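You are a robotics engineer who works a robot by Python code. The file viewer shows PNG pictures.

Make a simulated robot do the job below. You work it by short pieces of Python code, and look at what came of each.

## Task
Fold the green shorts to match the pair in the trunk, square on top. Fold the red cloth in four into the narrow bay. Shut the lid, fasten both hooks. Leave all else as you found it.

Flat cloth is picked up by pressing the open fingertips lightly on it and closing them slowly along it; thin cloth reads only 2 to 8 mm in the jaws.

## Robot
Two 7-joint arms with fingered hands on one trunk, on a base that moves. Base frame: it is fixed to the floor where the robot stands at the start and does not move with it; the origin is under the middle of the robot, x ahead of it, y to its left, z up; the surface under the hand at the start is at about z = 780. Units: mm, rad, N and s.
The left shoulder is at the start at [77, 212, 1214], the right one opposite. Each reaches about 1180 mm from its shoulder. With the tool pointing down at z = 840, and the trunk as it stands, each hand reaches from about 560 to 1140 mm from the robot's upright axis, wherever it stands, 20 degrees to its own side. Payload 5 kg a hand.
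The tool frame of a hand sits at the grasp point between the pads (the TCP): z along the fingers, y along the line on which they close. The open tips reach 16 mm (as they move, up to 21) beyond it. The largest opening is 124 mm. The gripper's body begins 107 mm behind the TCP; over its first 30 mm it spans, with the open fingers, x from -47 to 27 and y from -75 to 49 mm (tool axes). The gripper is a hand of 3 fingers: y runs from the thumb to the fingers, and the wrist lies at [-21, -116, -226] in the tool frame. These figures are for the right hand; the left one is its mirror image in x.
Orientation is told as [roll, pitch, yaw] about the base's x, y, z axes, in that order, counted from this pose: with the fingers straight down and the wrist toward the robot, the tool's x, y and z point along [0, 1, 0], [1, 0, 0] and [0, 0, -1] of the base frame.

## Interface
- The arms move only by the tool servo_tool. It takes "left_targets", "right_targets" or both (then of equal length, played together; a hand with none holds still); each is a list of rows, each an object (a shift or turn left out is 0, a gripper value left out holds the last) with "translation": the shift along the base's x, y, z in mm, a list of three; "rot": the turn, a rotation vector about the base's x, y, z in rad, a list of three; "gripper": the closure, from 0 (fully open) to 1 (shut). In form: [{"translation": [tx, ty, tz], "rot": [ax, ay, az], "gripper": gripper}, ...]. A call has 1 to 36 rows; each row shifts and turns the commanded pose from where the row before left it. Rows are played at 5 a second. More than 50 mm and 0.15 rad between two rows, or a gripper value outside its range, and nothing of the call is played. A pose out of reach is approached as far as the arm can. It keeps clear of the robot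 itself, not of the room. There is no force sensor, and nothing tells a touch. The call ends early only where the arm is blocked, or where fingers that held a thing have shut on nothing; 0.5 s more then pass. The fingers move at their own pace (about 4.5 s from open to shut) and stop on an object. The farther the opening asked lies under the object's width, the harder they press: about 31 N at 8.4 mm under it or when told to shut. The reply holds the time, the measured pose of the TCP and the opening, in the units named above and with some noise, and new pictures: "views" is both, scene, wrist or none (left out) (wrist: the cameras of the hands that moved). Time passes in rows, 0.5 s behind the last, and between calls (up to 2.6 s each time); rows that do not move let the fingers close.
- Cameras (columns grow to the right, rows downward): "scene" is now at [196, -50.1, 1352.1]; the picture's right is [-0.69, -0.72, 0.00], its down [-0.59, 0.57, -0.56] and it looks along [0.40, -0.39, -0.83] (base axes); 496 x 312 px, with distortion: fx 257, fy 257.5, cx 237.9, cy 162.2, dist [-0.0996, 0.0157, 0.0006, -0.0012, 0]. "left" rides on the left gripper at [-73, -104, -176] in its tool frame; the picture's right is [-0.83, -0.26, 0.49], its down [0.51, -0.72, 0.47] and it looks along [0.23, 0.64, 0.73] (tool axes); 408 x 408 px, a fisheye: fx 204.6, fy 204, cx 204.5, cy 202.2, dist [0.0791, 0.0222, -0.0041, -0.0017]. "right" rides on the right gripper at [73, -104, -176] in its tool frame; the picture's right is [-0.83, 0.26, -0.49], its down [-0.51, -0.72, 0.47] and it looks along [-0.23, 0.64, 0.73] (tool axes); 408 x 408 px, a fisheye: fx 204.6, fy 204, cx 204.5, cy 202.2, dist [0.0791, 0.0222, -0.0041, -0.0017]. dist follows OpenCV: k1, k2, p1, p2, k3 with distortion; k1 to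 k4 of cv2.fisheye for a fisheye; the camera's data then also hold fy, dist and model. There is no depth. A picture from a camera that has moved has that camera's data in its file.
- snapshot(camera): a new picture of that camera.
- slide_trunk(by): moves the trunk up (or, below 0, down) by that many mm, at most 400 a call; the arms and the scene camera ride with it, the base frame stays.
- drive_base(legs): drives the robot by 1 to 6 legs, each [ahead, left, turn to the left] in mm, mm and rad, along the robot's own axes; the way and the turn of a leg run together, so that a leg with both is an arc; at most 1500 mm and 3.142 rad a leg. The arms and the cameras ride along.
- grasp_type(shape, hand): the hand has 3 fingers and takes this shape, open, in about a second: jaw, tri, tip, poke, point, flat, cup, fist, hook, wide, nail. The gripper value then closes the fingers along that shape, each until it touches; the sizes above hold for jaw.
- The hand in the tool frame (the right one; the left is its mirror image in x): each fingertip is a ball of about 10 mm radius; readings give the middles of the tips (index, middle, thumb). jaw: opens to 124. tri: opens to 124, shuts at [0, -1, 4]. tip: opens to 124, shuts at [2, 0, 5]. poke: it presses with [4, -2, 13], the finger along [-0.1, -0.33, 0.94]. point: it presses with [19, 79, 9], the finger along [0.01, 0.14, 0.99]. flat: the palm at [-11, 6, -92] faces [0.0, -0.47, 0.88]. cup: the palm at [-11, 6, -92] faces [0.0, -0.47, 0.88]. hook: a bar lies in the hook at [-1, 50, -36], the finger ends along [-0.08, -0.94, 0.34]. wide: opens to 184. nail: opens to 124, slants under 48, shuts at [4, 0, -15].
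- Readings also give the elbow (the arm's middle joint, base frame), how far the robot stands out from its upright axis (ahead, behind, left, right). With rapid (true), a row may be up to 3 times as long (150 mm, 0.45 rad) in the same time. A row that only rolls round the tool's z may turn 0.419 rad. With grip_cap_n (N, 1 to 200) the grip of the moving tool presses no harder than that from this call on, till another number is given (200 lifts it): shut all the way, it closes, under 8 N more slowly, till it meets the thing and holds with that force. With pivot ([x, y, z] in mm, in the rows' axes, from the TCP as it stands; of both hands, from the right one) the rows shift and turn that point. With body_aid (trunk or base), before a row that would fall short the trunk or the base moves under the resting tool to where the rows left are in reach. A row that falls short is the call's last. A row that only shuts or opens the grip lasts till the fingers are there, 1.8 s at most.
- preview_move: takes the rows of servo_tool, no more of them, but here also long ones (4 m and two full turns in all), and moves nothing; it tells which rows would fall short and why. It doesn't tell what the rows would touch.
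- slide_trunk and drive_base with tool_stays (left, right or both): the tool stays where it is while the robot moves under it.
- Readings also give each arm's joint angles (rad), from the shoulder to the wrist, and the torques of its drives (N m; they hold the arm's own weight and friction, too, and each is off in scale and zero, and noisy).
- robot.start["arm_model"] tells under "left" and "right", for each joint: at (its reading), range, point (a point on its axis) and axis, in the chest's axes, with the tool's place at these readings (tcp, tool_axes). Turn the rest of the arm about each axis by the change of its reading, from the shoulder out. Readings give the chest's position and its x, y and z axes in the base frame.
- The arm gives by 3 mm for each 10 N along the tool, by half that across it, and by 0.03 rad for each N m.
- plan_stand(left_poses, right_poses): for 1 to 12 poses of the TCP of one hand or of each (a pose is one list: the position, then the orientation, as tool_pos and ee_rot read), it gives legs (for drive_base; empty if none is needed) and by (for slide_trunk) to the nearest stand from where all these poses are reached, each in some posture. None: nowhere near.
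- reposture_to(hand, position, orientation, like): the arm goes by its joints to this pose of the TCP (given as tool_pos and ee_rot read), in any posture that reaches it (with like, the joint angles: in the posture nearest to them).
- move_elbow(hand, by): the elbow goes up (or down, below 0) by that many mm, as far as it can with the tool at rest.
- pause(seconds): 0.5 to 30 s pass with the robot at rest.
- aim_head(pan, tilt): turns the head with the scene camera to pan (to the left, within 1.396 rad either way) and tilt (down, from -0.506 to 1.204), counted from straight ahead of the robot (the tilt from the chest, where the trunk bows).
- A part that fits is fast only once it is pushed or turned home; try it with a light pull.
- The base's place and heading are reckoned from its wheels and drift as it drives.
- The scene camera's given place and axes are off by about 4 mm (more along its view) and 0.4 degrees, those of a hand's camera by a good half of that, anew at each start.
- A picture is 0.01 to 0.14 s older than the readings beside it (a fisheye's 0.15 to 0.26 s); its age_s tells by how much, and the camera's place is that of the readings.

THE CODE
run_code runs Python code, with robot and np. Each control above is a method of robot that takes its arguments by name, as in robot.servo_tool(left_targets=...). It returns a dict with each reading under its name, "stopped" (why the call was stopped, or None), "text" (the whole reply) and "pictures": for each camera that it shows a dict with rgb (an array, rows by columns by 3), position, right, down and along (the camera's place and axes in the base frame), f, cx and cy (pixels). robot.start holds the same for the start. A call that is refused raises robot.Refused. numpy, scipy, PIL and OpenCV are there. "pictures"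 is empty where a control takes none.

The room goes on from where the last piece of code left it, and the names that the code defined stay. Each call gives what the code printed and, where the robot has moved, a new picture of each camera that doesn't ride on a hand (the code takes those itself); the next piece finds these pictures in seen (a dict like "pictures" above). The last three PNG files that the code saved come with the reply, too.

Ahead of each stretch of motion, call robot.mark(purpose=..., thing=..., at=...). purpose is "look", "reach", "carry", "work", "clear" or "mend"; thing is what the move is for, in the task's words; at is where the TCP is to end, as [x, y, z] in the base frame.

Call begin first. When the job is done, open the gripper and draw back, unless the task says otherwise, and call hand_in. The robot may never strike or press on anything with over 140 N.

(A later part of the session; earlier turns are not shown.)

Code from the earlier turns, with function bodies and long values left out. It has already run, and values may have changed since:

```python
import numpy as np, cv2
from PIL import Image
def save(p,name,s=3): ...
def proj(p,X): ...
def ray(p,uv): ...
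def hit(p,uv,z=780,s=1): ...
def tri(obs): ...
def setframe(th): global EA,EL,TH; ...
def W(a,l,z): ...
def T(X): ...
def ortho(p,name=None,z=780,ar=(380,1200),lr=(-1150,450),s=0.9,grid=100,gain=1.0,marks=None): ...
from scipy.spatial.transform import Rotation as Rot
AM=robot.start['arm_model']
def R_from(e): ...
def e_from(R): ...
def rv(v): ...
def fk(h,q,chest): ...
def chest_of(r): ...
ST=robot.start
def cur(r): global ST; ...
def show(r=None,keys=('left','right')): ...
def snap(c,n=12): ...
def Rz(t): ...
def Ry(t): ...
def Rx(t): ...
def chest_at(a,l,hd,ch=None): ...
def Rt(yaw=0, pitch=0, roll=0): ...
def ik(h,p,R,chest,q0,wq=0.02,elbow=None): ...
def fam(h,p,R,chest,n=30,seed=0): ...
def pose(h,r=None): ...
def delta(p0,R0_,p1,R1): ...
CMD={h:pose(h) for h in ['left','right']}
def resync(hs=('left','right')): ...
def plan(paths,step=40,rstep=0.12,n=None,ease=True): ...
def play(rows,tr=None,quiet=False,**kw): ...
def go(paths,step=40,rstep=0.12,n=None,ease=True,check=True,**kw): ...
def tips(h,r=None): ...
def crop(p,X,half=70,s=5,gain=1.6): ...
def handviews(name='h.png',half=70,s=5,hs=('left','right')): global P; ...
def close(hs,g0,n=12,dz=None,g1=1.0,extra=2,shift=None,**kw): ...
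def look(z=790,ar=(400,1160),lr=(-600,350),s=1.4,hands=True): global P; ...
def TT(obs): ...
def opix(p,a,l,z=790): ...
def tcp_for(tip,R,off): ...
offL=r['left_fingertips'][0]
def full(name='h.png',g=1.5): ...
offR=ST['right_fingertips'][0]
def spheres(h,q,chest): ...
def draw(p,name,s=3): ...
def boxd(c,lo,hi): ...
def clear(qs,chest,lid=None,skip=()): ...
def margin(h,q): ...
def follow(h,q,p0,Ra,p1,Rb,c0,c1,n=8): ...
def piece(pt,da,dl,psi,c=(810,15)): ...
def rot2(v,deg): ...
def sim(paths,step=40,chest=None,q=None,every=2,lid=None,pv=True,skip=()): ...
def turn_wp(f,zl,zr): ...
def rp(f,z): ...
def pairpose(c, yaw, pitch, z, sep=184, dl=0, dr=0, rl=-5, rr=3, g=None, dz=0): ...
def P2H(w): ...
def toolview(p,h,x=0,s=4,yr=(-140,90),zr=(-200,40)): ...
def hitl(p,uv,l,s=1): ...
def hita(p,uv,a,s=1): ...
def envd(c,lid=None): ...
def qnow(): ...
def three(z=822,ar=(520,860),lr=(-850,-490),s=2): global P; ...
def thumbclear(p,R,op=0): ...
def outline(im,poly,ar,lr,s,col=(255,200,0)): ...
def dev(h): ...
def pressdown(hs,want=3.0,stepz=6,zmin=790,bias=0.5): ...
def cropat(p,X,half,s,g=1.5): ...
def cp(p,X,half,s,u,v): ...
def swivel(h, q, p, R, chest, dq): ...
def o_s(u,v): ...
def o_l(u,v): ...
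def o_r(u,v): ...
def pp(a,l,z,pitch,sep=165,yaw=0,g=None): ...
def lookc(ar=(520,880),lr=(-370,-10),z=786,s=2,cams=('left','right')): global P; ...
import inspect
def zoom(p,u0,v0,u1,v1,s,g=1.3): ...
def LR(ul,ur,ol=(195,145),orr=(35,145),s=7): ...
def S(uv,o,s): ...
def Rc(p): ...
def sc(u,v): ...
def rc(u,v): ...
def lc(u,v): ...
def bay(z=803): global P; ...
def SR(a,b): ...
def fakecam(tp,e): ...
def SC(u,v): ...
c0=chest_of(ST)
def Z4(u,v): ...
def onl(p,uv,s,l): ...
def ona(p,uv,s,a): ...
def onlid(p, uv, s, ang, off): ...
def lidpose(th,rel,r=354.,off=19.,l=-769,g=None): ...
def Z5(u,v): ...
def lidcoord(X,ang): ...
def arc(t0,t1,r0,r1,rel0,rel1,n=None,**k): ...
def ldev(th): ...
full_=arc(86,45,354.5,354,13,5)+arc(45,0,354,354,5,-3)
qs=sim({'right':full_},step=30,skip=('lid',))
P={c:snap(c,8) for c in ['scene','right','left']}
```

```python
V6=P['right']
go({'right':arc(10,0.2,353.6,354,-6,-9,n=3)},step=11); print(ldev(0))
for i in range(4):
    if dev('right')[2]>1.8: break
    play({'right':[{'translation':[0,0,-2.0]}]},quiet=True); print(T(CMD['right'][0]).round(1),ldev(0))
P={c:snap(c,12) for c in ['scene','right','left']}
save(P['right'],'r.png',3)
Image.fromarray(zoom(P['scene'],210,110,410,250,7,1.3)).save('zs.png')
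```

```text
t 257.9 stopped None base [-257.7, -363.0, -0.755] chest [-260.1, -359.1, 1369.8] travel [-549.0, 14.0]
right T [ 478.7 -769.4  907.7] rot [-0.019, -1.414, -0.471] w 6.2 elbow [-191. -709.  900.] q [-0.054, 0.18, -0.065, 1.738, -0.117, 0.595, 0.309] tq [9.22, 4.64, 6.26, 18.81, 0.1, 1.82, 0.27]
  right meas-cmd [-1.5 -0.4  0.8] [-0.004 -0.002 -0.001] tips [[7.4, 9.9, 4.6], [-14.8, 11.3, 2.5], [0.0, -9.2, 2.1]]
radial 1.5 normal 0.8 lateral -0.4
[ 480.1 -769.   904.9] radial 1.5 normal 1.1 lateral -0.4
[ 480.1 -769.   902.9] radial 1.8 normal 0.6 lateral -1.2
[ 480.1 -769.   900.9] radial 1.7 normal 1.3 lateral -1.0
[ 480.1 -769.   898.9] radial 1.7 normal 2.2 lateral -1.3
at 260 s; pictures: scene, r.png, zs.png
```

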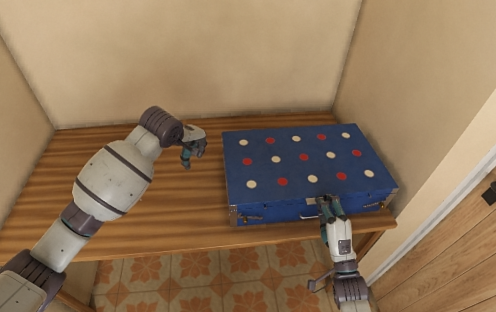

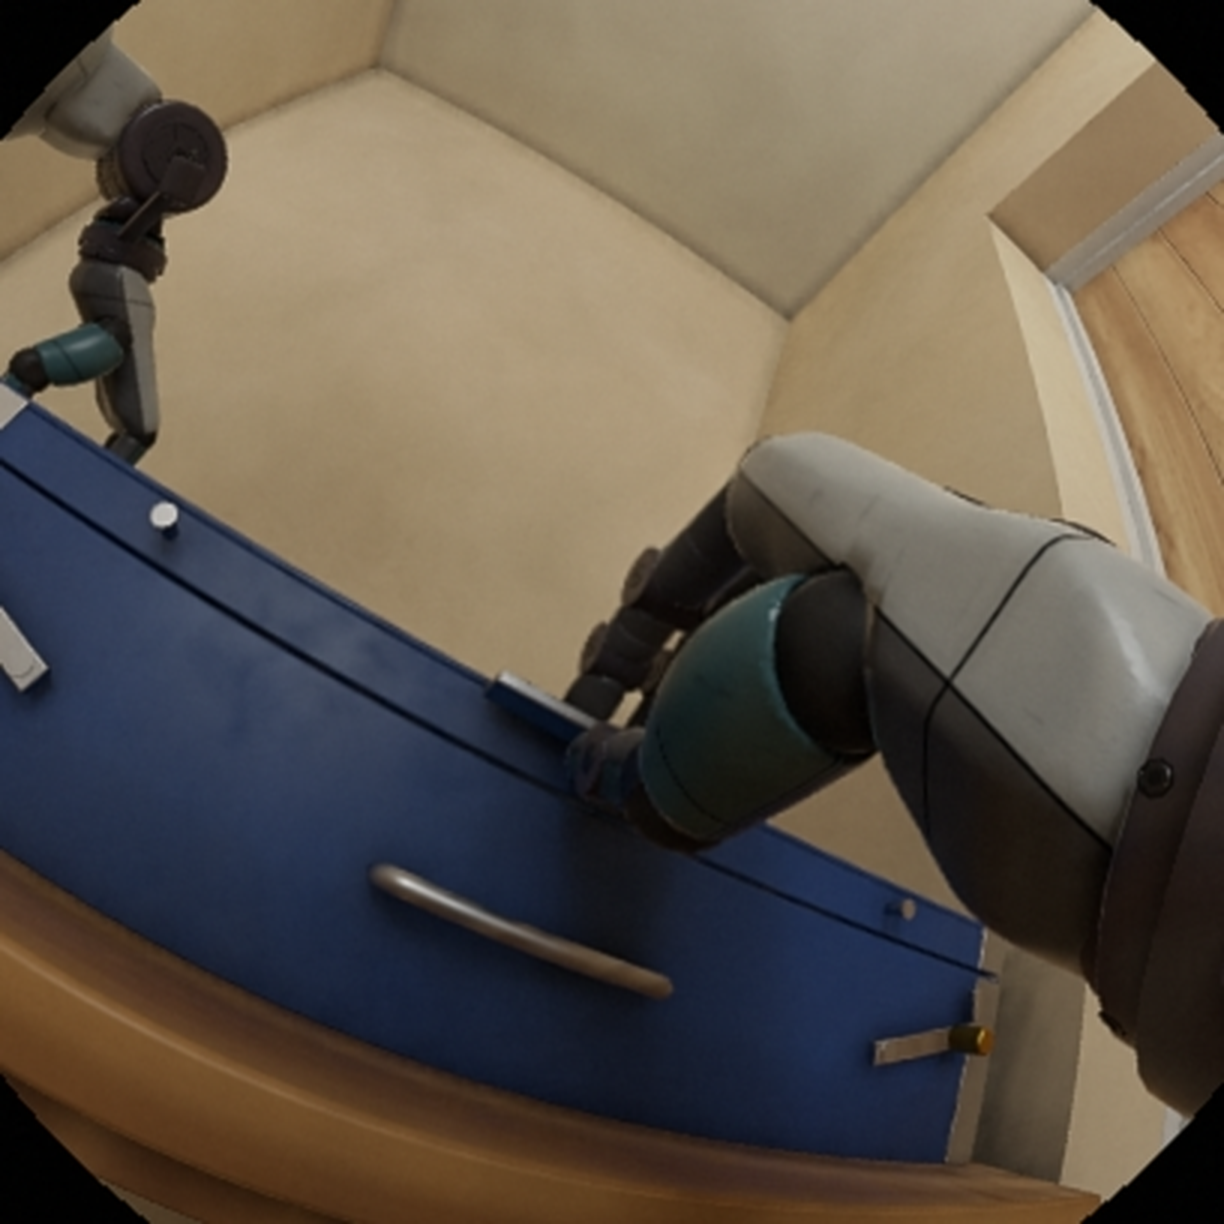

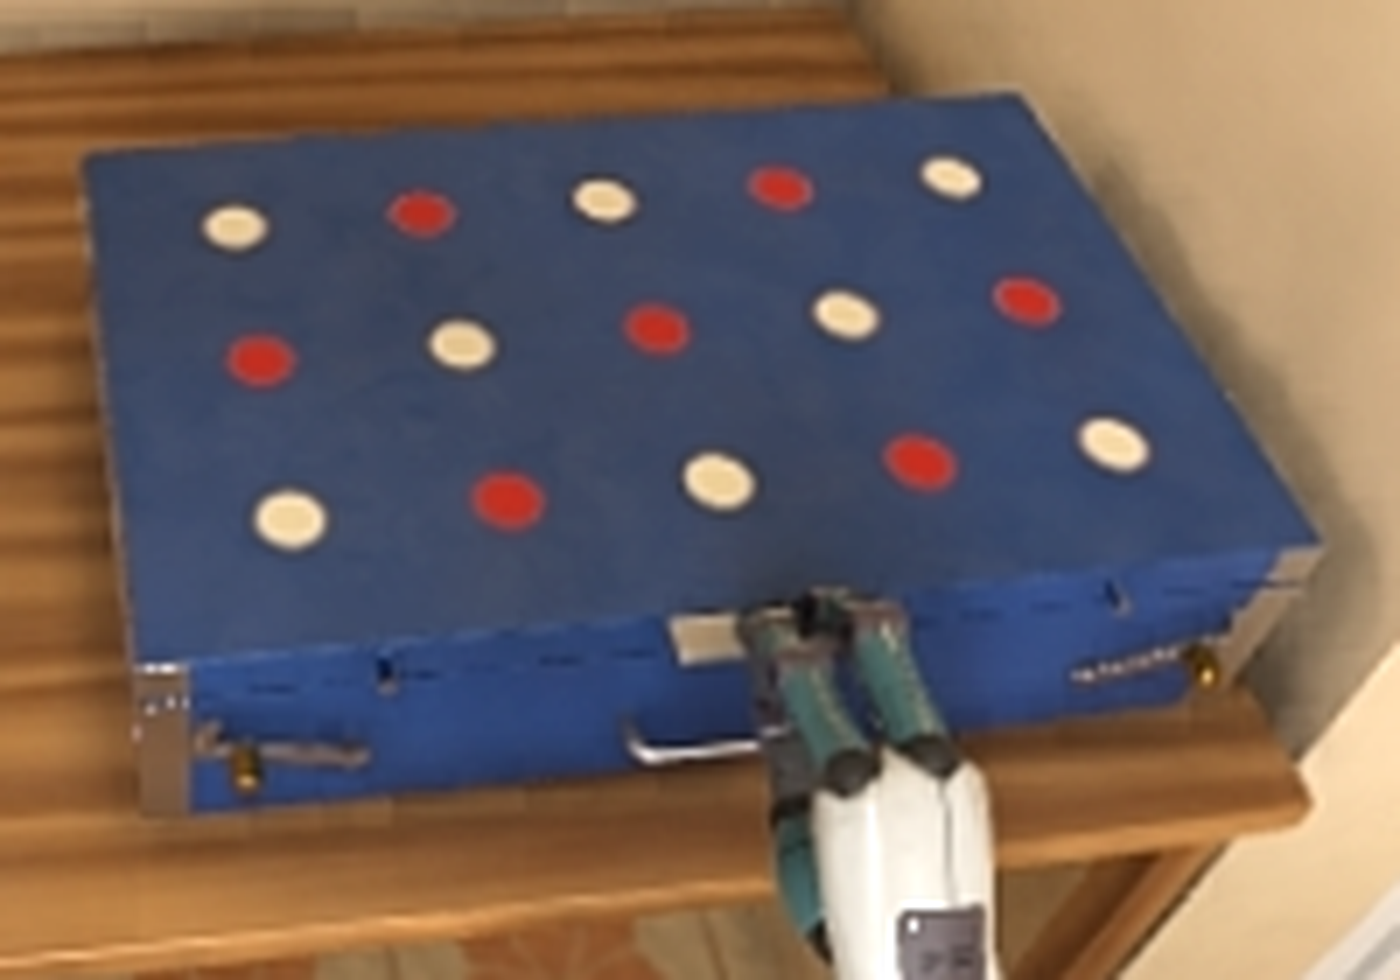

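```python
def front(p,a,lr=(-1060,-880),zr=(790,930),s=5,gain=1.6,grid=10,marks=None):
    H=int((zr[1]-zr[0])*s); Wd=int((lr[1]-lr[0])*s); z=zr[1]-np.arange(H)/s; l=lr[1]-np.arange(Wd)/s
    Z,L=np.meshgrid(z,l,indexing='ij'); X=a*EA+L[...,None]*EL+Z[...,None]*np.array([0,0,1.])
    uv=proj(p,X).astype(np.float32); im=cv2.remap(p['rgb'],uv[...,0],uv[...,1],cv2.INTER_CUBIC); im=np.clip(im.astype(float)*gain,0,255).astype(np.uint8); ov=im.copy()
    for zz in range(int(np.ceil(zr[0]/grid))*grid,int(zr[1])+1,grid):
        y=int(round((zr[1]-zz)*s)); cv2.line(ov,(0,y),(Wd,y),(255,255,255),1)
        if zz%20==0: cv2.putText(im,str(zz),(2,y-2),0,0.45,(255,255,0),1);cv2.putText(ov,str(zz),(2,y-2),0,0.45,(255,255,0),1)
    for ll in range(int(np.ceil(lr[0]/grid))*grid,int(lr[1])+1,grid):
        x=int(round((lr[1]-ll)*s)); cv2.line(ov,(x,0),(x,H),(255,255,255),1)
        if ll%20==0: cv2.putText(im,str(ll),(x+2,12),0,0.45,(255,255,0),1);cv2.putText(ov,str(ll),(x+2,12),0,0.45,(255,255,0),1)
    im=cv2.addWeighted(im,0.85,ov,0.15,0)
    for m in marks or []: cv2.circle(im,(int(round((lr[1]-m[0])*s)),int(round((zr[1]-m[1])*s))),4,(0,255,0),1)
    return im
V7=P['right']
Image.fromarray(np.hstack([front(V7,493),front(P['scene'],493)])).save('f1.png')
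Image.fromarray(np.hstack([front(V7,493,lr=(-660,-480)),front(P['scene'],493,lr=(-660,-480))])).save('f2.png')
Image.fromarray(zoom(V7,280,290,345,365,15,1.6)).save('r.png')
```

```text
at 260 s; pictures: f1.png, f2.png, r.png
```

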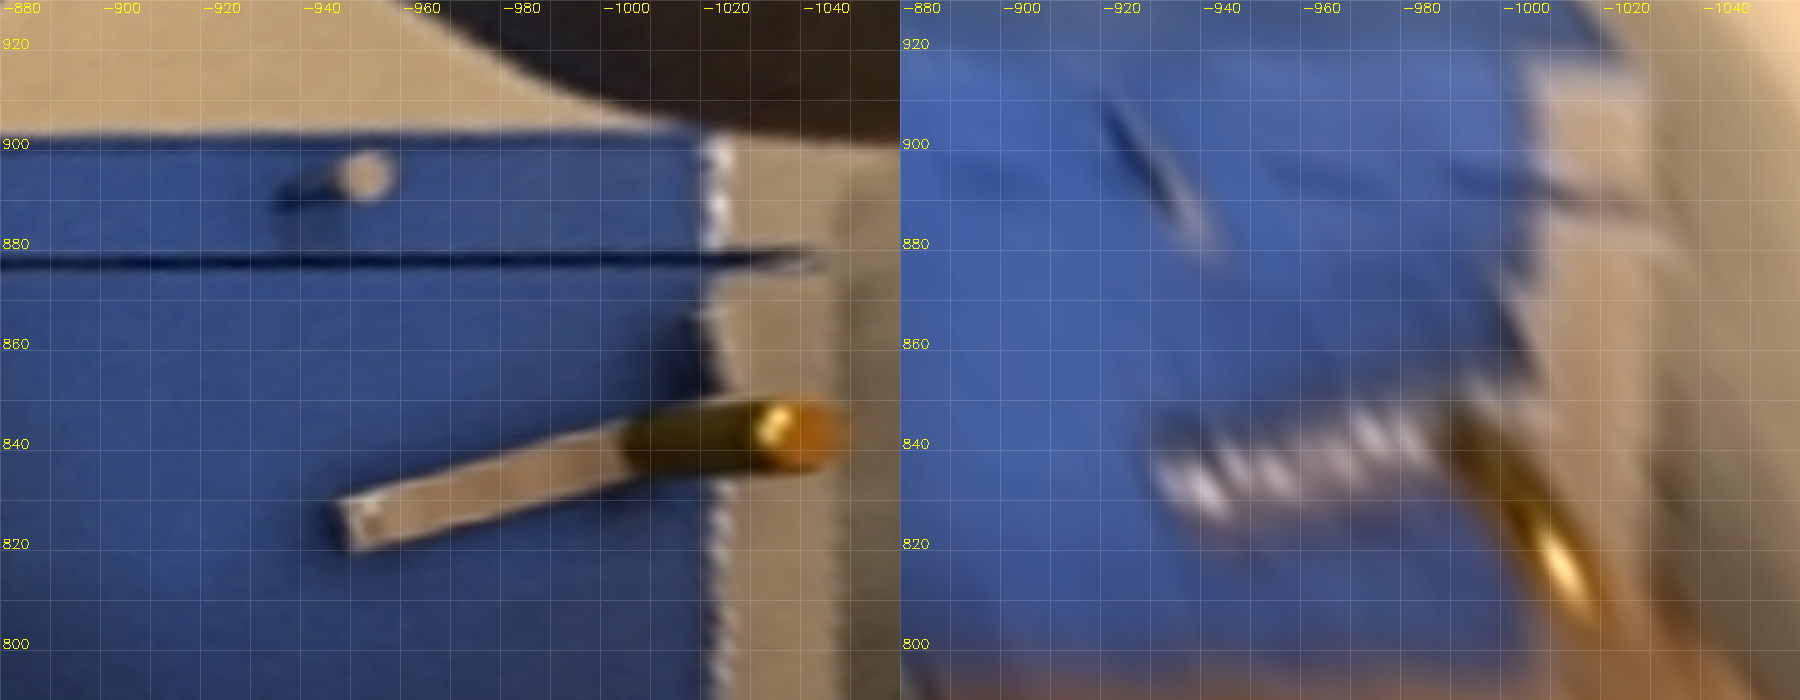

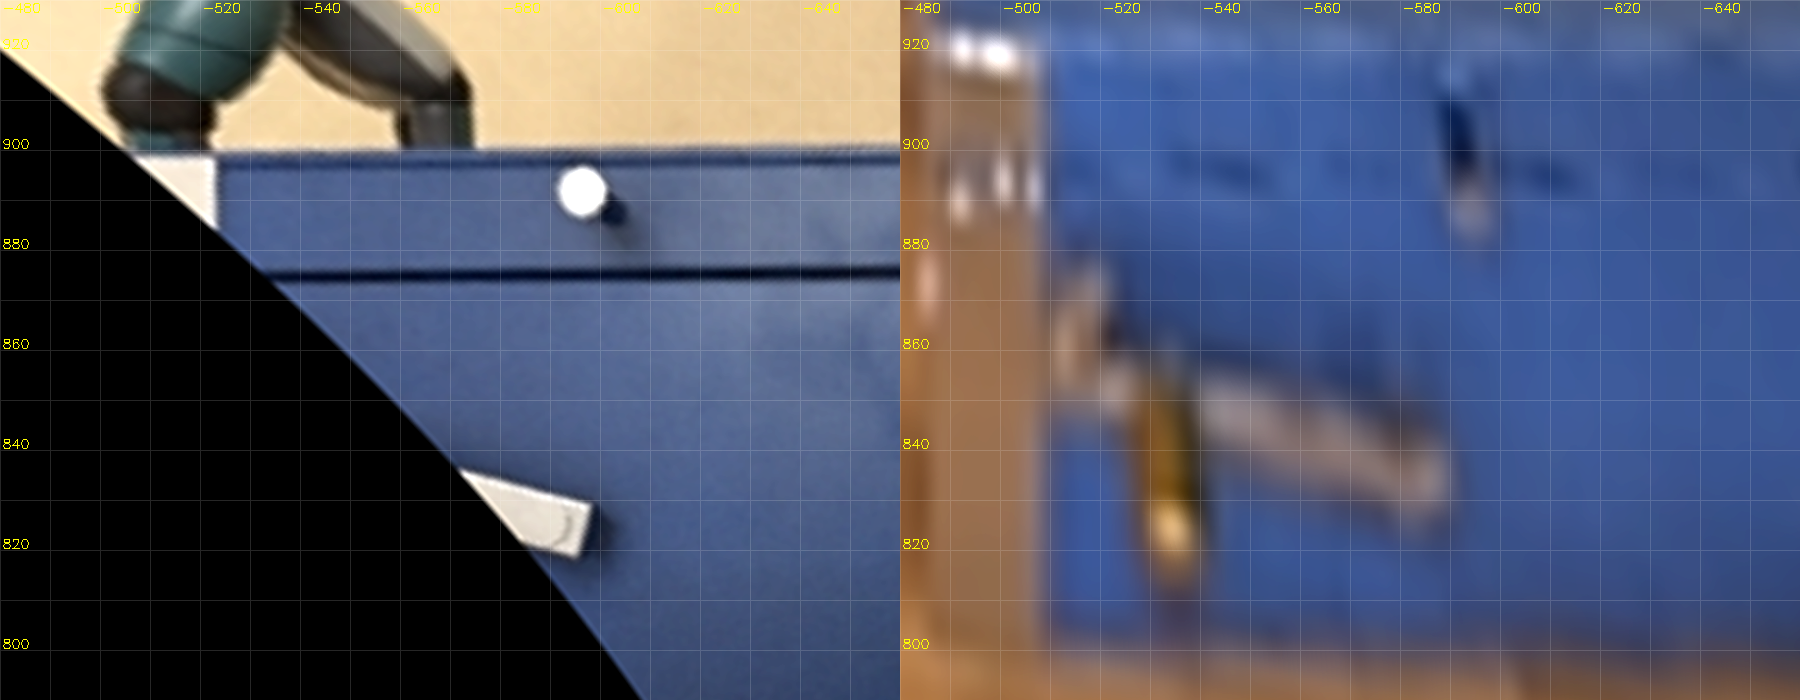

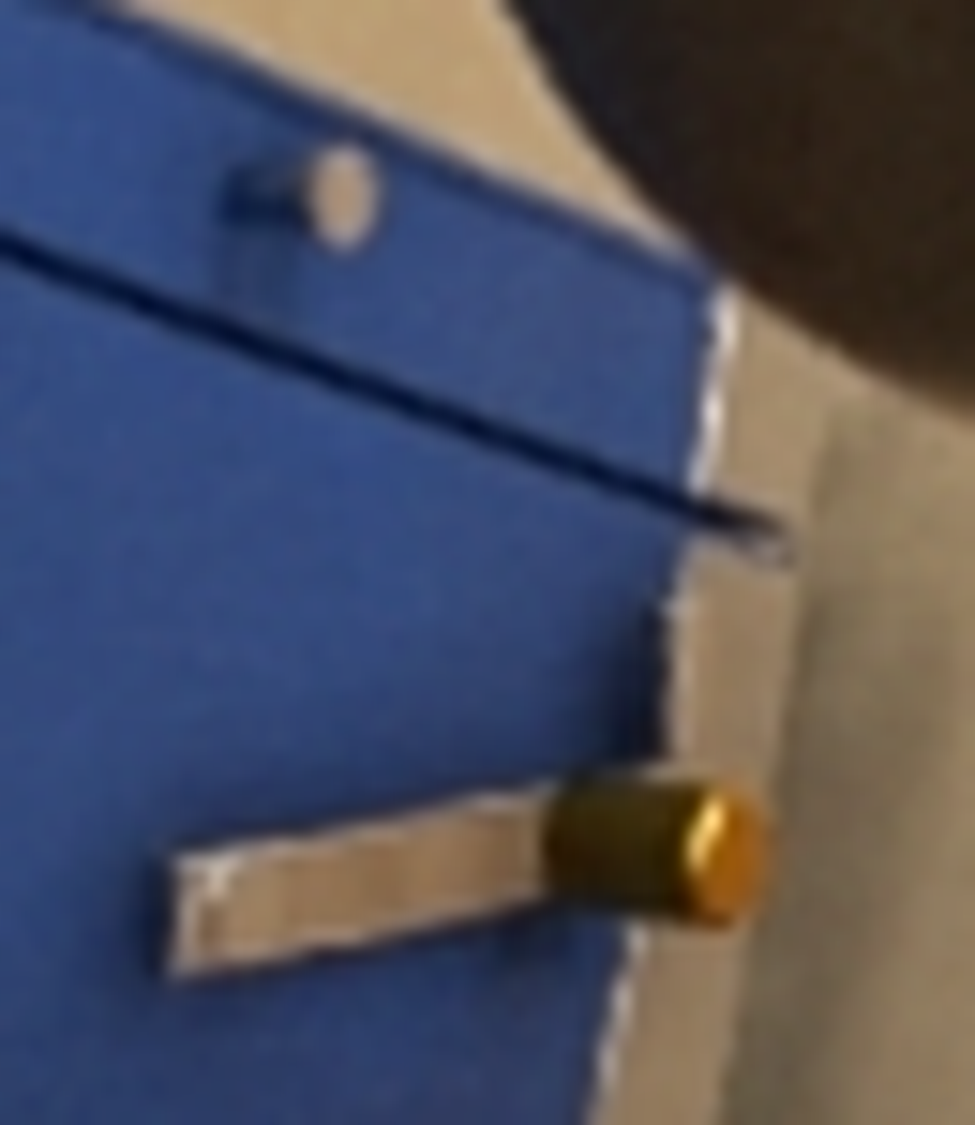

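```python
SC7=P['scene']
def Z7(u,v): return (V7,S((u,v),(280,290),15),15)
def ZS(u,v): return (SC7,S((u,v),(210,110),7),7)
def T1(obs):
    X,e=tri(obs); return T(X).round(1),e
print('R pivot',T1([Z7(222,910),ZS(1085,676)]),T1([Z7(222,910),(V6,(1374-816,797),2)]))
print('R knob tip',T1([Z7(735,858),ZS(1210,674)]),T1([Z7(735,858),(V6,(1447-816,792),2)]))
print('R pin head',T1([Z7(342,197),ZS(1122,608)]))
print('L pivot',T1([(V7,(30,668),3),ZS(355,757)]))
print('L pin head',T1([(V7,(163,517),3),ZS(388,688)]))
print('handle L',T1([(V7,(380,875),3),(V6,(1008-816,728),2)]),'handle R',T1([(V7,(663,988),3),(V6,(1208-816,788),2)]))
for a in (503,): print('seam',ona(*Z7(400,400),a),'pin base',ona(*Z7(240,200),a))
for a in (492,495,498): print(a,'pivot',ona(*Z7(222,910),a),'knob base',ona(*Z7(578,835),a),'Lpivot',ona(V7,(30,668),3,a))
for a in (468,472,476): print(a,'knob tip',ona(*Z7(735,858),a))
for a in (486,490): print(a,'pin head',ona(*Z7(342,197),a),ona(V7,(163,517),3,a))
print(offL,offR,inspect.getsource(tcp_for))
print('table edge',T(hit(SC7,S((1300,800),(210,110),7),782,7)).round(),T(hit(SC7,S((600,895),(210,110),7),782,7)).round())
```

```text
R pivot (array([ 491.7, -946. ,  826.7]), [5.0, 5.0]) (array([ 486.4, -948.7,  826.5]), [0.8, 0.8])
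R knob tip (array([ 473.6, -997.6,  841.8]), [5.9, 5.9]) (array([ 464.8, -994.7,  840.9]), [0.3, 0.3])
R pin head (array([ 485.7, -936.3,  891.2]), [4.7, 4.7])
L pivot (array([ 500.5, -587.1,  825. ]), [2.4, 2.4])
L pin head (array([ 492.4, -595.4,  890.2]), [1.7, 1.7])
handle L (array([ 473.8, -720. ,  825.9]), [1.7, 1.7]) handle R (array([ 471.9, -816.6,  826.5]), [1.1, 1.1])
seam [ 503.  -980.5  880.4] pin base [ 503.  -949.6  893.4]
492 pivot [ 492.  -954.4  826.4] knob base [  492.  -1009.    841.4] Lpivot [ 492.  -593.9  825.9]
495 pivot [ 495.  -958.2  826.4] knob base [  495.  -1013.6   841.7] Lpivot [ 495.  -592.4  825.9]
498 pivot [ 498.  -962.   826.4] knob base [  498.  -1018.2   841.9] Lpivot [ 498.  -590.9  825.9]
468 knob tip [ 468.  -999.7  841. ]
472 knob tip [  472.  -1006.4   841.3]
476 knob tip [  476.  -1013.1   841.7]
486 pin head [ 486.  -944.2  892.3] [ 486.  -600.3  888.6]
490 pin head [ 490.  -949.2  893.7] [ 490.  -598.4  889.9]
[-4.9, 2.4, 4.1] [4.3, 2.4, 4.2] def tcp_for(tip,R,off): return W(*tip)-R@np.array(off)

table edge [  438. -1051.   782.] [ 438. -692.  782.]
at 260 s; pictures: none, as the robot has not moved
```

```python
robot.mark(purpose='clear',thing='lid',at=[float(x) for x in W(425,-860,890)])
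play({'right':[{'translation':[0,0,2.5],'gripper':0.9},{'gripper':0.8},{'gripper':0.8}]},quiet=True)
pr=[(W(450,-772,905),Rt(0,81,0),0.8),(W(425,-800,903),Rt(-3,80,0),0.8),(W(415,-880,890),Rt(-8,80,0),0.8)]
qs=sim({'right':pr},step=25,lid=0,pv=False); LID=0.0
go({'right':pr},step=25)
robot.mark(purpose='reach',thing='right hook',at=[float(x) for x in W(474,-1003,822)])
r=cur(robot.grasp_type(shape='poke',hand='right')); resync(); show(r); print(r['right_fingertips'],r['right_shape'])
P={c:snap(c,12) for c in ['scene','right']}; V8=P['right']; save(V8,'r.png',3)
```

```text
1  r [ 444 -776  905] e0 m(0.61, 2) el[-225 -713  908] [(84, 'hd-lid'), (97, 'hd-lid'), (374, 'hd-hd')]
3  r [ 418 -816  901] e0 m(0.63, 2) el[-248 -722  916] [(84, 'hd-lid'), (120, 'hd-table'), (416, 'hd-hd')]
5  r [ 413 -866  893] e0 m(0.67, 2) el[-245 -739  919] [(84, 'hd-lid'), (119, 'hd-table'), (429, 'ua-ua')]
6  r [ 415 -880  890] e0 m(0.67, 2) el[-241 -745  918] [(84, 'hd-lid'), (115, 'hd-table'), (430, 'ua-ua')]
t 263.8 stopped None base [-257.7, -363.0, -0.755] chest [-259.8, -358.5, 1369.8] travel [-549.0, 14.0]
right T [ 414.6 -880.2  890.2] rot [-0.012, -1.395, -0.618] w 24.8 elbow [-235. -721.  912.] q [-0.141, 0.215, 0.098, 1.733, -0.045, 0.637, 0.312] tq [4.39, 9.47, 9.45, 16.26, 0.17, 1.32, -0.01]
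  right meas-cmd [-0.4 -0.2  0.2] [-0.001  0.002 -0.001] tips [[9.2, 22.5, 4.6], [-15.7, 22.4, 4.9], [0.6, -23.4, 4.2]]
t 265.4 stopped None base [-257.7, -363.0, -0.755] chest [-259.8, -358.8, 1369.8] travel [-549.0, 14.0]
left T [ 692.7 -387.5  914.9] rot [0.14, 0.001, -1.04] w 43.5 elbow [ 274.  -54. 1009.] q [0.616, 0.578, -0.426, 1.812, 0.473, -1.33, 0.175] tq [31.16, 14.65, 14.8, 14.02, -0.3, 0.84, 0.19]
right T [ 415.1 -880.5  889.9] rot [-0.014, -1.394, -0.618] w 0.0 elbow [-234. -720.  912.] q [-0.14, 0.213, 0.099, 1.733, -0.045, 0.637, 0.311] tq [4.06, 9.23, 9.39, 16.89, 0.33, 1.59, 0.19]
[[2.6, 6.7, 6.8], [-12.6, -4.6, -49.7], [15.8, -2.0, -44.2]] poke
at 265 s; pictures: scene, r.png
```

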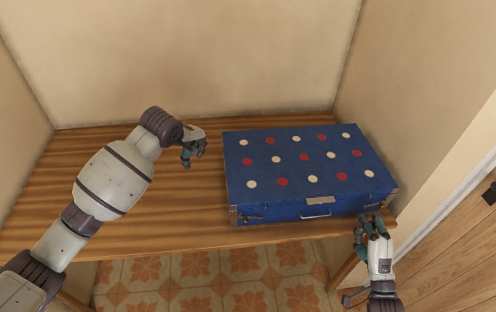

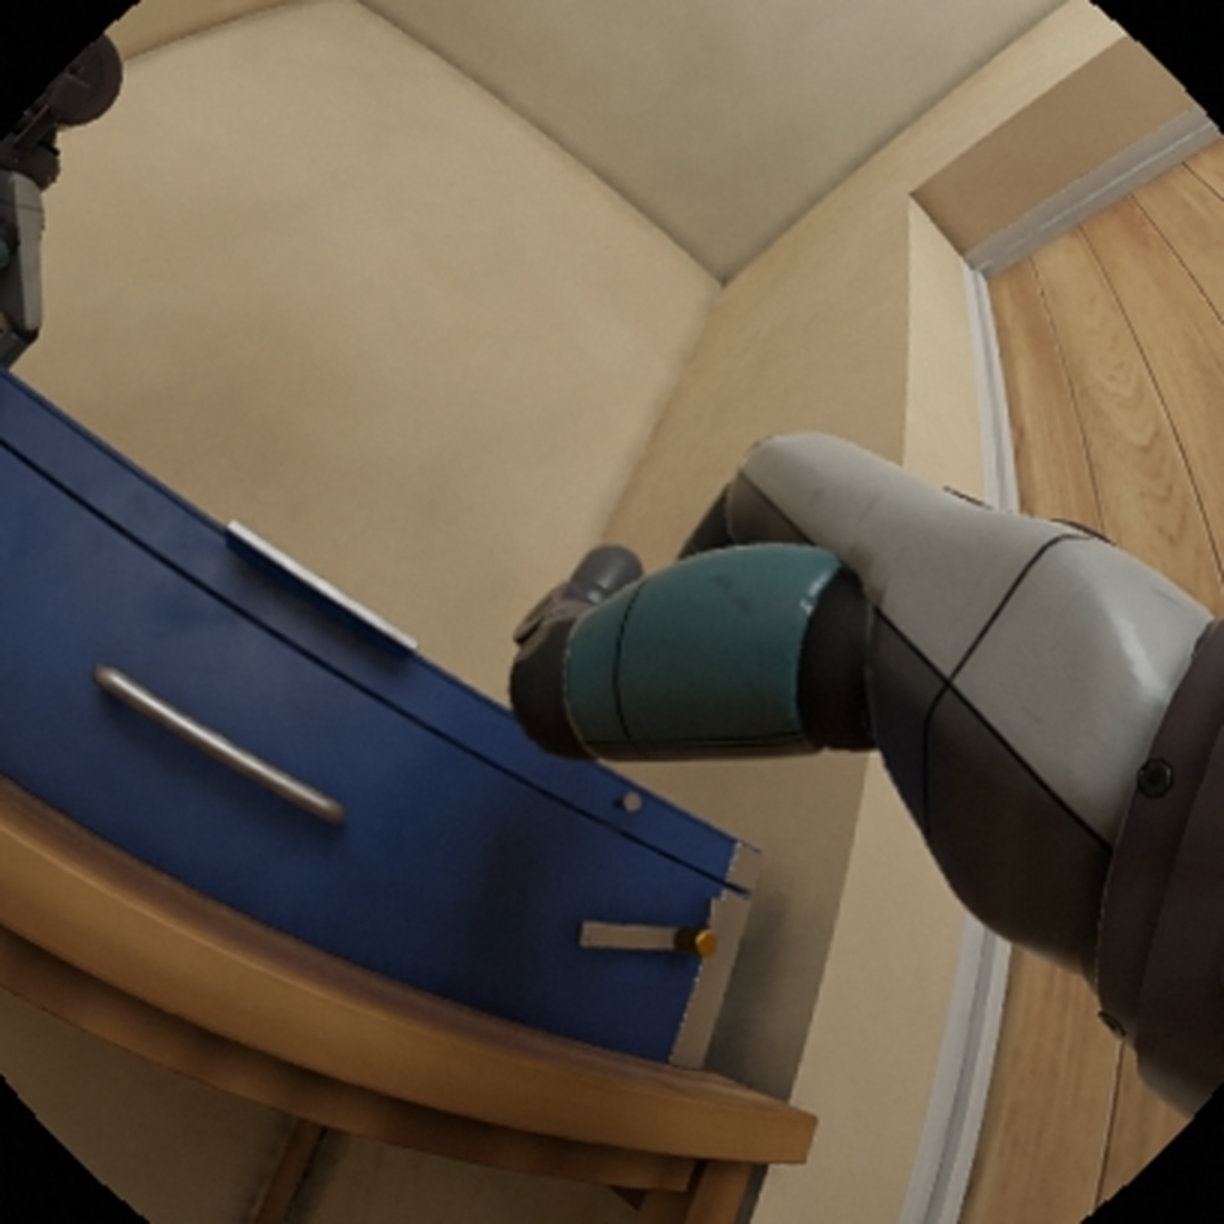

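```python
Image.fromarray(zoom(V8,185,255,260,335,14,1.6)).save('r.png')
Image.fromarray(zoom(P['scene'],335,180,415,260,13,1.5)).save('zs.png')
```

```text
at 265 s; pictures: r.png, zs.png
```

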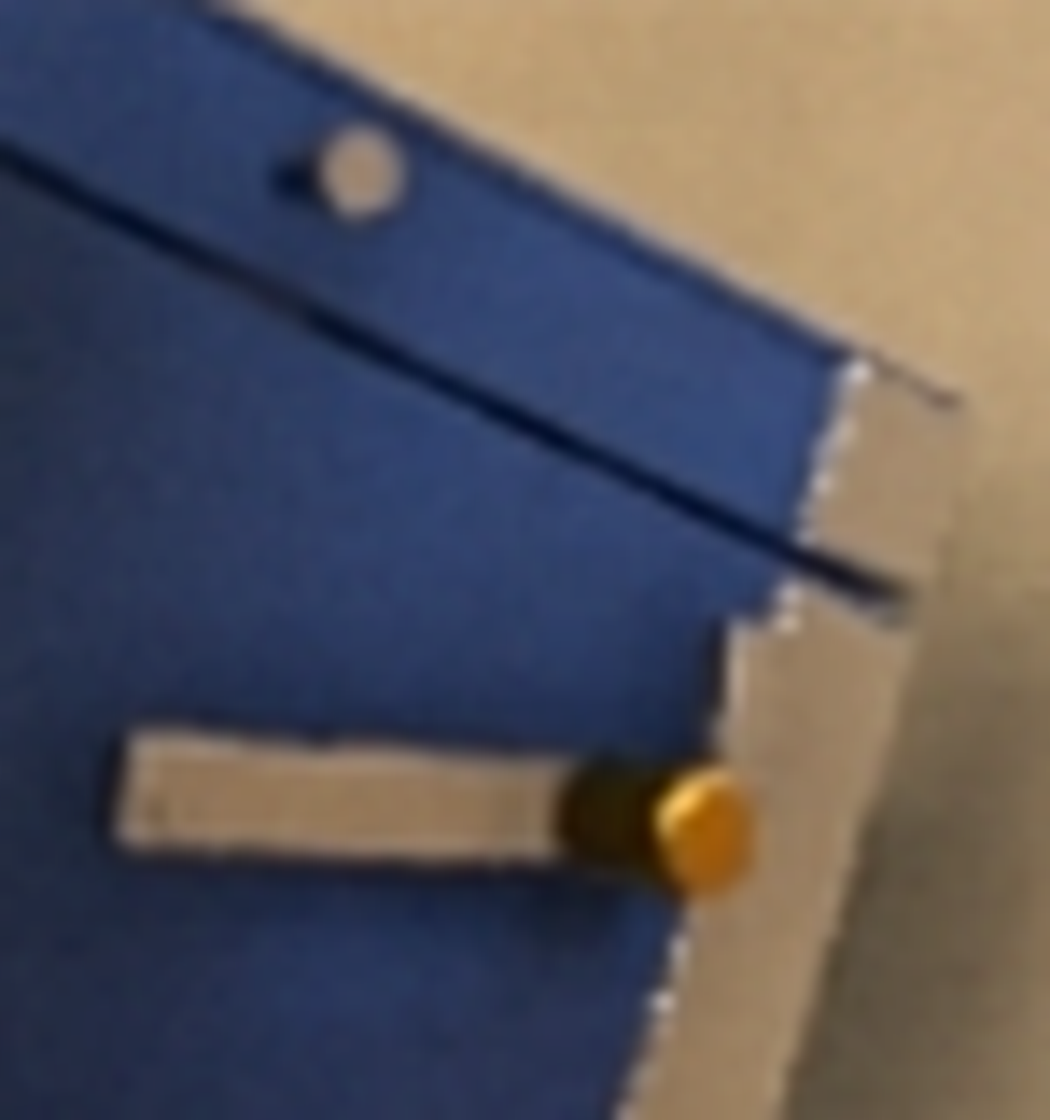

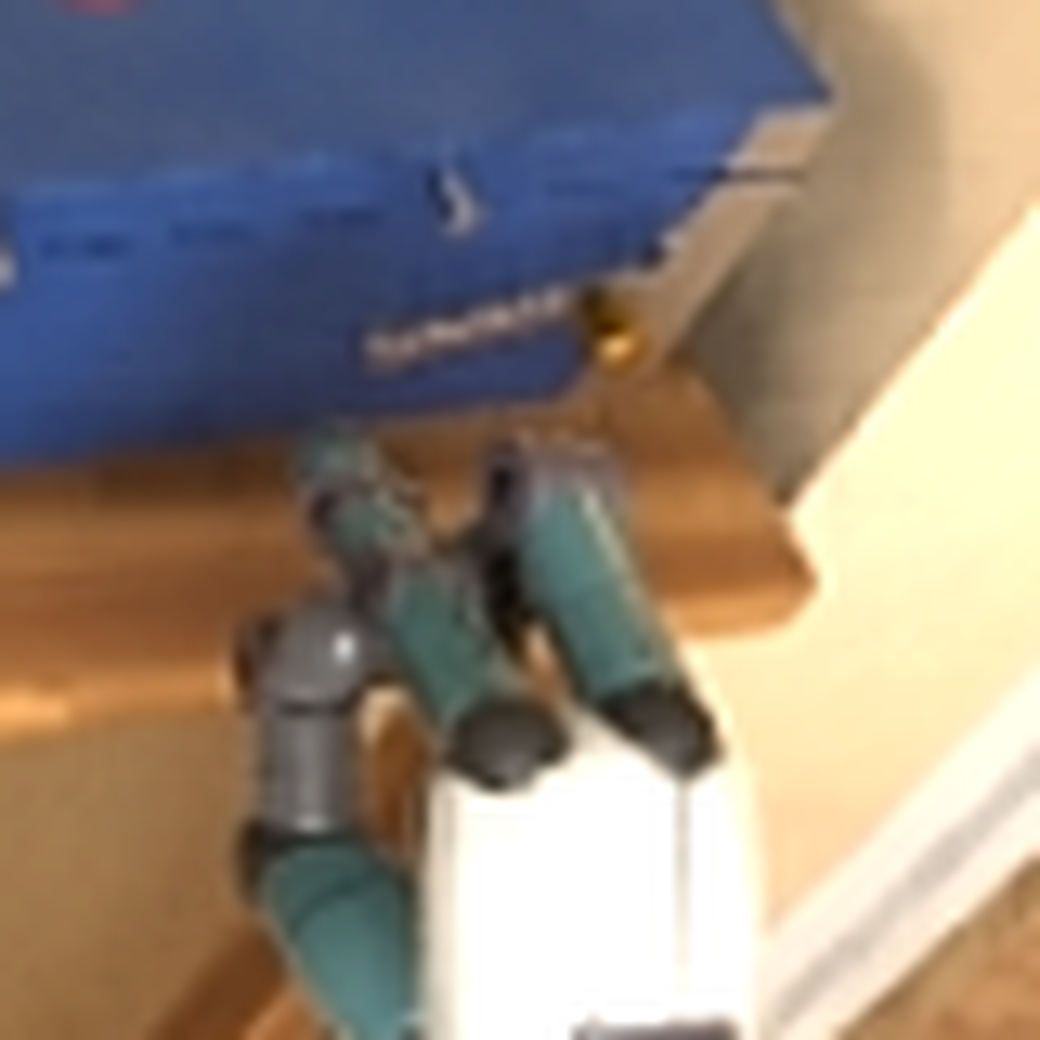

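```python
def Z8(u,v): return (V8,S((u,v),(185,255),14),14)
print('pivot',T1([Z7(222,910),Z8(172,795)]),'knob tip',T1([Z7(735,858),Z8(708,833)]),'knob base',T1([Z7(578,835),Z8(605,815)]),'pin head',T1([Z7(342,197),Z8(360,172)]))
print('seam end',T1([Z7(690,505),Z8(797,558)]),'crook tip',T1([Z7(668,602),Z8(735,625)]))
print('table corner',T1([(V7,(1100,1195),3),(V8,(817,1118),3)]),'wall corner',T1([(V7,(1060,1180),3),(V8,(791,1100),3)]),'top',T1([(V7,(990,215),3),(V8,(911,193),3)]))
print('handle L',T1([(V7,(380,875),3),(V8,(103,678),3)]),'handle R',T1([(V7,(663,988),3),(V8,(338,815),3)]))
p,R=pose('right'); print((proj(P['scene'],p+R@np.array([3,6,6.]))-[335,180]+.5)*13)
```

```text
pivot (array([ 485.5, -946.3,  826.1]), [0.2, 0.2]) knob tip (array([ 466.3, -997. ,  840.9]), [0.1, 0.1]) knob base (array([  486.3, -1000.5,   840.8]), [0.2, 0.2]) pin head (array([ 481.4, -938.4,  890.6]), [0.1, 0.1])
seam end (array([  494.2, -1023.6,   878.3]), [0.5, 0.5]) crook tip (array([  486.8, -1010.5,   866.2]), [0.2, 0.2])
table corner (array([  428.3, -1066.2,   776.6]), [0.4, 0.4]) wall corner (array([  456.3, -1080.3,   777.9]), [0.1, 0.1]) top (array([  446. , -1059.7,  1932.3]), [0.6, 0.6])
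handle L (array([ 488. , -719.7,  825.6]), [0.3, 0.3]) handle R (array([ 478.4, -819.4,  826.4]), [0.1, 0.1])
[380.523 473.483]
at 265 s; pictures: none, as the robot has not moved
```

```python
print('thumb joints (tool)',[(R.T@(tri(o)[0]-p)).round() for o in ([(V8,(545,690),3),(P['scene'],S((285,850),(335,180),13),13)],[(V8,(560,625),3),(P['scene'],S((305,650),(335,180),13),13)])])
def Rh(yaw,pitch,sup): return Rz(np.radians(yaw))@Rot.from_rotvec(EA*np.radians(sup)).as_matrix()@Rt(0,pitch,0)
RH=Rh(-12,85,40); OFF=[3.5,4.5,5.5]
print('finger dir',T(RH@np.array([-.1,-.33,.94])).round(2))
def fp(a,phi,piv,side,r=55,R=None):
    R=RH if R is None else R; t=np.radians(phi)
    return (tcp_for((a,piv[0]+side*r*np.cos(t),piv[1]+r*np.sin(t)),R,OFF),R,None)
PR=(-946.3,826.)
pr=[(tcp_for((425,-955,845),Rh(-11,83,25),OFF),Rh(-11,83,25),None),fp(445,-13,PR,-1),fp(477,-13,PR,-1)]
pa=[fp(477,f,PR,-1) for f in range(-5,67,10)]
qs=sim({'right':pr+pa},step=20,every=1); print(qs['right'].round(2))
for x in (pr[-1],pa[-1]):
    print([T(x[0]+x[1]@np.array(v)).round().tolist() for v in ([25,-35,-55],[20,-50,-80],[-25,25,-25],[16,-2,-44],[73,-104,-176])])
```

```text
thumb joints (tool) [array([ 41., -36., -65.]), array([ 39.,   0., -40.])]
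finger dir [ 0.93 -0.01 -0.38]
0  r [ 414 -888  885] e0 m(0.61, 2) el[-231 -718  911] [(84, 'hd-lid'), (113, 'hd-table'), (422, 'ua-ua')]
1  r [ 412 -904  875] e0 m(0.59, 2) el[-223 -713  908] [(84, 'hd-lid'), (108, 'hd-table'), (420, 'ua-ua')]
2  r [ 412 -920  865] e0 m(0.58, 2) el[-214 -710  905] [(84, 'hd-lid'), (103, 'hd-table'), (418, 'ua-ua')]
3  r [ 413 -935  855] e0 m(0.57, 2) el[-204 -708  902] [(84, 'hd-lid'), (97, 'hd-table'), (416, 'ua-ua')]
4  r [ 416 -949  845] e0 m(0.56, 2) el[-191 -705  899] [(84, 'hd-lid'), (89, 'hd-table'), (414, 'ua-ua')]
5  r [ 422 -963  834] e0 m(0.55, 2) el[-177 -704  896] [(84, 'hd-lid'), (80, 'hd-table'), (412, 'ua-ua')]
6  r [ 429 -978  821] e0 m(0.54, 2) el[-160 -705  894] [(84, 'hd-lid'), (70, 'hd-table'), (410, 'ua-ua')]
7  r [ 436 -992  811] e0 m(0.53, 2) el[-144 -705  892] [(84, 'hd-lid'), (60, 'hd-table'), (408, 'ua-ua')]
8  r [  444 -1001   808] e0 m(0.52, 2) el[-132 -706  891] [(84, 'hd-lid'), (52, 'hd-table'), (407, 'ua-ua')]
9  r [ 467 -999  808] e0 m(0.52, 2) el[-112 -708  890] [(84, 'hd-lid'), (30, 'hd-table'), (405, 'ua-ua')]
10  r [  471 -1000   819] e0 m(0.52, 2) el[-113 -710  891] [(84, 'hd-lid'), (26, 'hd-table'), (406, 'ua-ua')]
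11  r [ 471 -998  837] e0 m(0.52, 2) el[-119 -706  890] [(84, 'hd-lid'), (32, 'hd-table'), (405, 'ua-ua')]
12  r [ 471 -989  853] e0 m(0.51, 2) el[-126 -700  890] [(84, 'hd-lid'), (40, 'hd-table'), (405, 'ua-ua')]
13  r [ 471 -976  866] e0 m(0.49, 2) el[-132 -691  890] [(84, 'hd-lid'), (49, 'hd-table'), (403, 'ua-ua')]
14  r [ 471 -968  871] e0 m(0.48, 2) el[-134 -684  889] [(84, 'hd-lid'), (52, 'hd-table'), (401, 'ua-ua')]
['every row is in reach', 'right fingertips at the last pose, as now bent (base frame): [[-35.0, -1081.0, 878.0], [-83.0, -1051.0, 863.0], [-65.0, -1039.0, 882.0]]']
[0.05 0.08 0.18 1.52 0.33 0.59 0.53]
[[423.0, -949.0, 801.0], [398.0, -939.0, 788.0], [441.0, -1030.0, 813.0], [430.0, -979.0, 820.0], [314.0, -850.0, 788.0]]
[[423.0, -919.0, 864.0], [398.0, -909.0, 851.0], [441.0, -999.0, 875.0], [430.0, -948.0, 882.0], [314.0, -820.0, 850.0]]
at 265 s; pictures: scene
```

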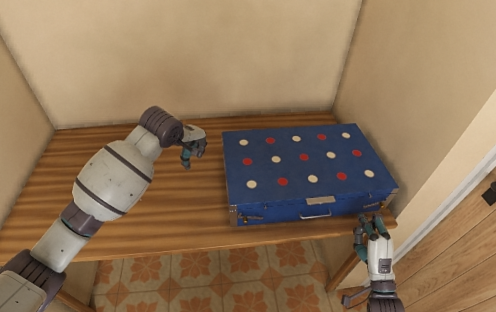

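```python
show(); assert abs(T(CMD['right'][0])[1]+880)<4
robot.mark(purpose='reach',thing='right hook',at=[float(x) for x in pr[-1][0]])
go({'right':pr},step=20)
print(tips('right'))
def hk(o=(335,180),ro=(120,170),sz=(170,170)):
    global P
    P={c:snap(c,12) for c in ['scene','right']}
    Image.fromarray(zoom(P['right'],ro[0],ro[1],ro[0]+sz[0],ro[1]+sz[1],6,1.6)).save('r.png')
    Image.fromarray(zoom(P['scene'],o[0],o[1],o[0]+80,o[1]+70,13,1.5)).save('zs.png')
hk()
```

```text
t 265.4 stopped None base [-257.7, -363.0, -0.755] chest [-259.8, -358.8, 1369.8] travel [-549.0, 14.0]
left T [ 692.7 -387.5  914.9] rot [0.14, 0.001, -1.04] w 43.5 elbow [ 274.  -54. 1009.] q [0.616, 0.578, -0.426, 1.812, 0.473, -1.33, 0.175] tq [31.16, 14.65, 14.8, 14.02, -0.3, 0.84, 0.19]
right T [ 415.1 -880.5  889.9] rot [-0.014, -1.394, -0.618] w 0.0 elbow [-234. -720.  912.] q [-0.14, 0.213, 0.099, 1.733, -0.045, 0.637, 0.311] tq [4.06, 9.23, 9.39, 16.89, 0.33, 1.59, 0.19]
t 268.1 stopped None base [-257.9, -362.9, -0.755] chest [-261.2, -358.0, 1369.8] travel [-549.0, 14.0]
right T [ 467.9 -998.6  810.8] rot [1.466, -0.871, -2.128] w 0.0 elbow [-114. -713.  891.] q [0.11, 0.127, 0.176, 1.307, 0.286, 0.733, 0.628] tq [14.15, 7.0, 4.22, 13.5, -0.95, -0.42, -0.29]
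  right meas-cmd [-3.3  0.1  2.5] [-0.002  0.002  0.005] tips [[3.8, 1.6, 4.1], [-12.7, -4.3, -56.6], [8.5, -2.7, -49.6]]
[array([ 472.5, -997.4,  814.2]), array([ 410.3, -997. ,  803.2]), array([ 420.4, -983.2,  817.5])]
at 268 s; pictures: scene, r.png, zs.png
```

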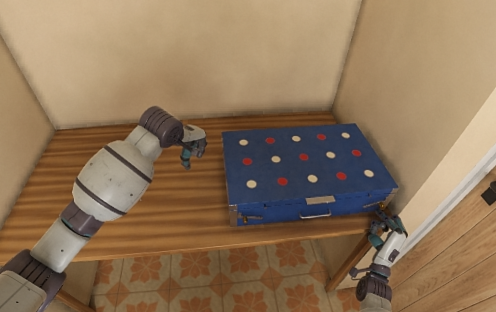

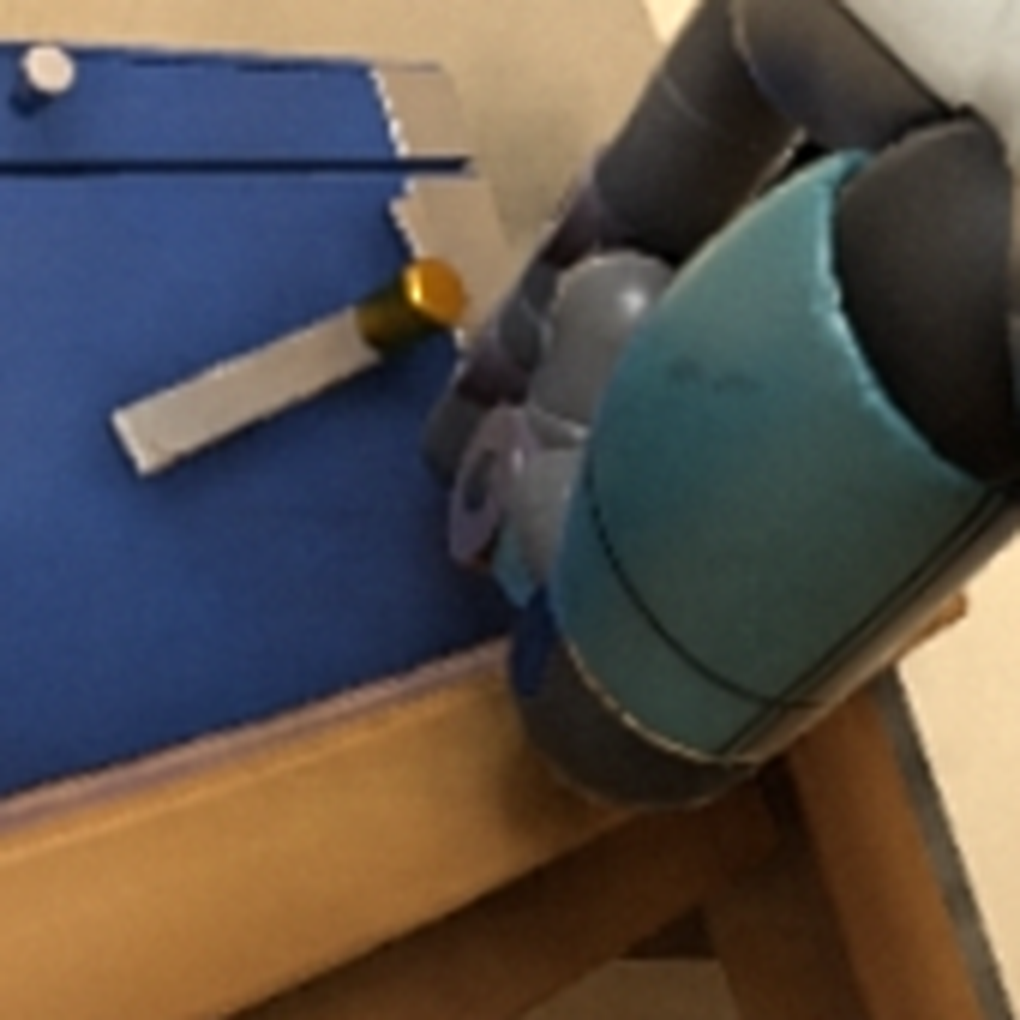

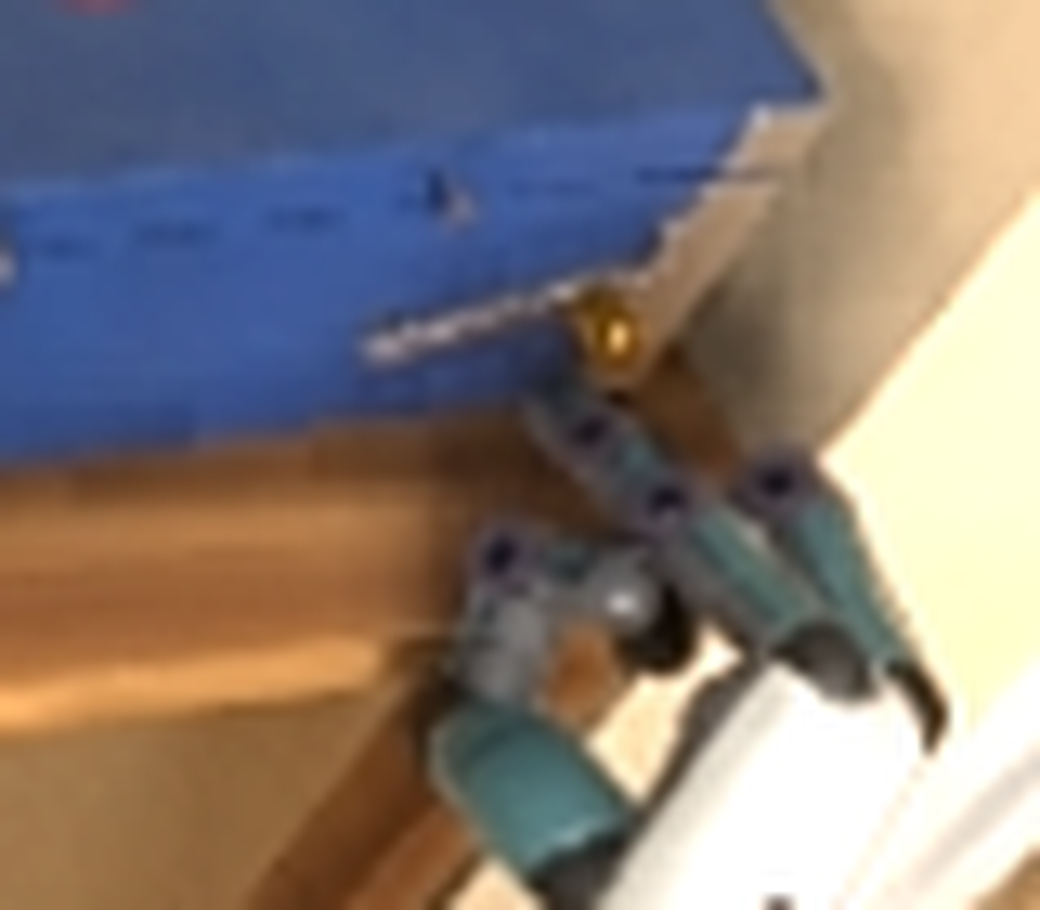

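```python
OFF=[3.9,2.0,4.2]
robot.mark(purpose='work',thing='right hook: swing it onto its pin',at=[float(x) for x in fp(477,73,PR,-1)[0]])
go({'right':[fp(474,-3,PR,-1)]+[fp(476,f,PR,-1) for f in (7,17,27,37)]},step=9)
print(tips('right')[0]); hk()
```

```text
t 270.0 stopped None base [-257.7, -363.0, -0.755] chest [-259.7, -359.2, 1369.8] travel [-549.0, 14.0]
right T [ 471.5 -992.   855.6] rot [1.475, -0.873, -2.14] w 0.0 elbow [-124. -699.  890.] q [0.08, 0.103, 0.197, 1.449, 0.297, 0.634, 0.592] tq [12.8, 8.32, 6.1, 18.65, -0.57, 1.62, 0.03]
  right meas-cmd [ 0.2 -0.7  0.3] [-0.007 -0.002 -0.   ] tips [[3.9, 6.0, 5.1], [-12.7, -4.3, -56.6], [8.9, -4.3, -50.1]]
[ 476.8 -993.7  862.4]
at 270 s; pictures: scene, r.png, zs.png
```

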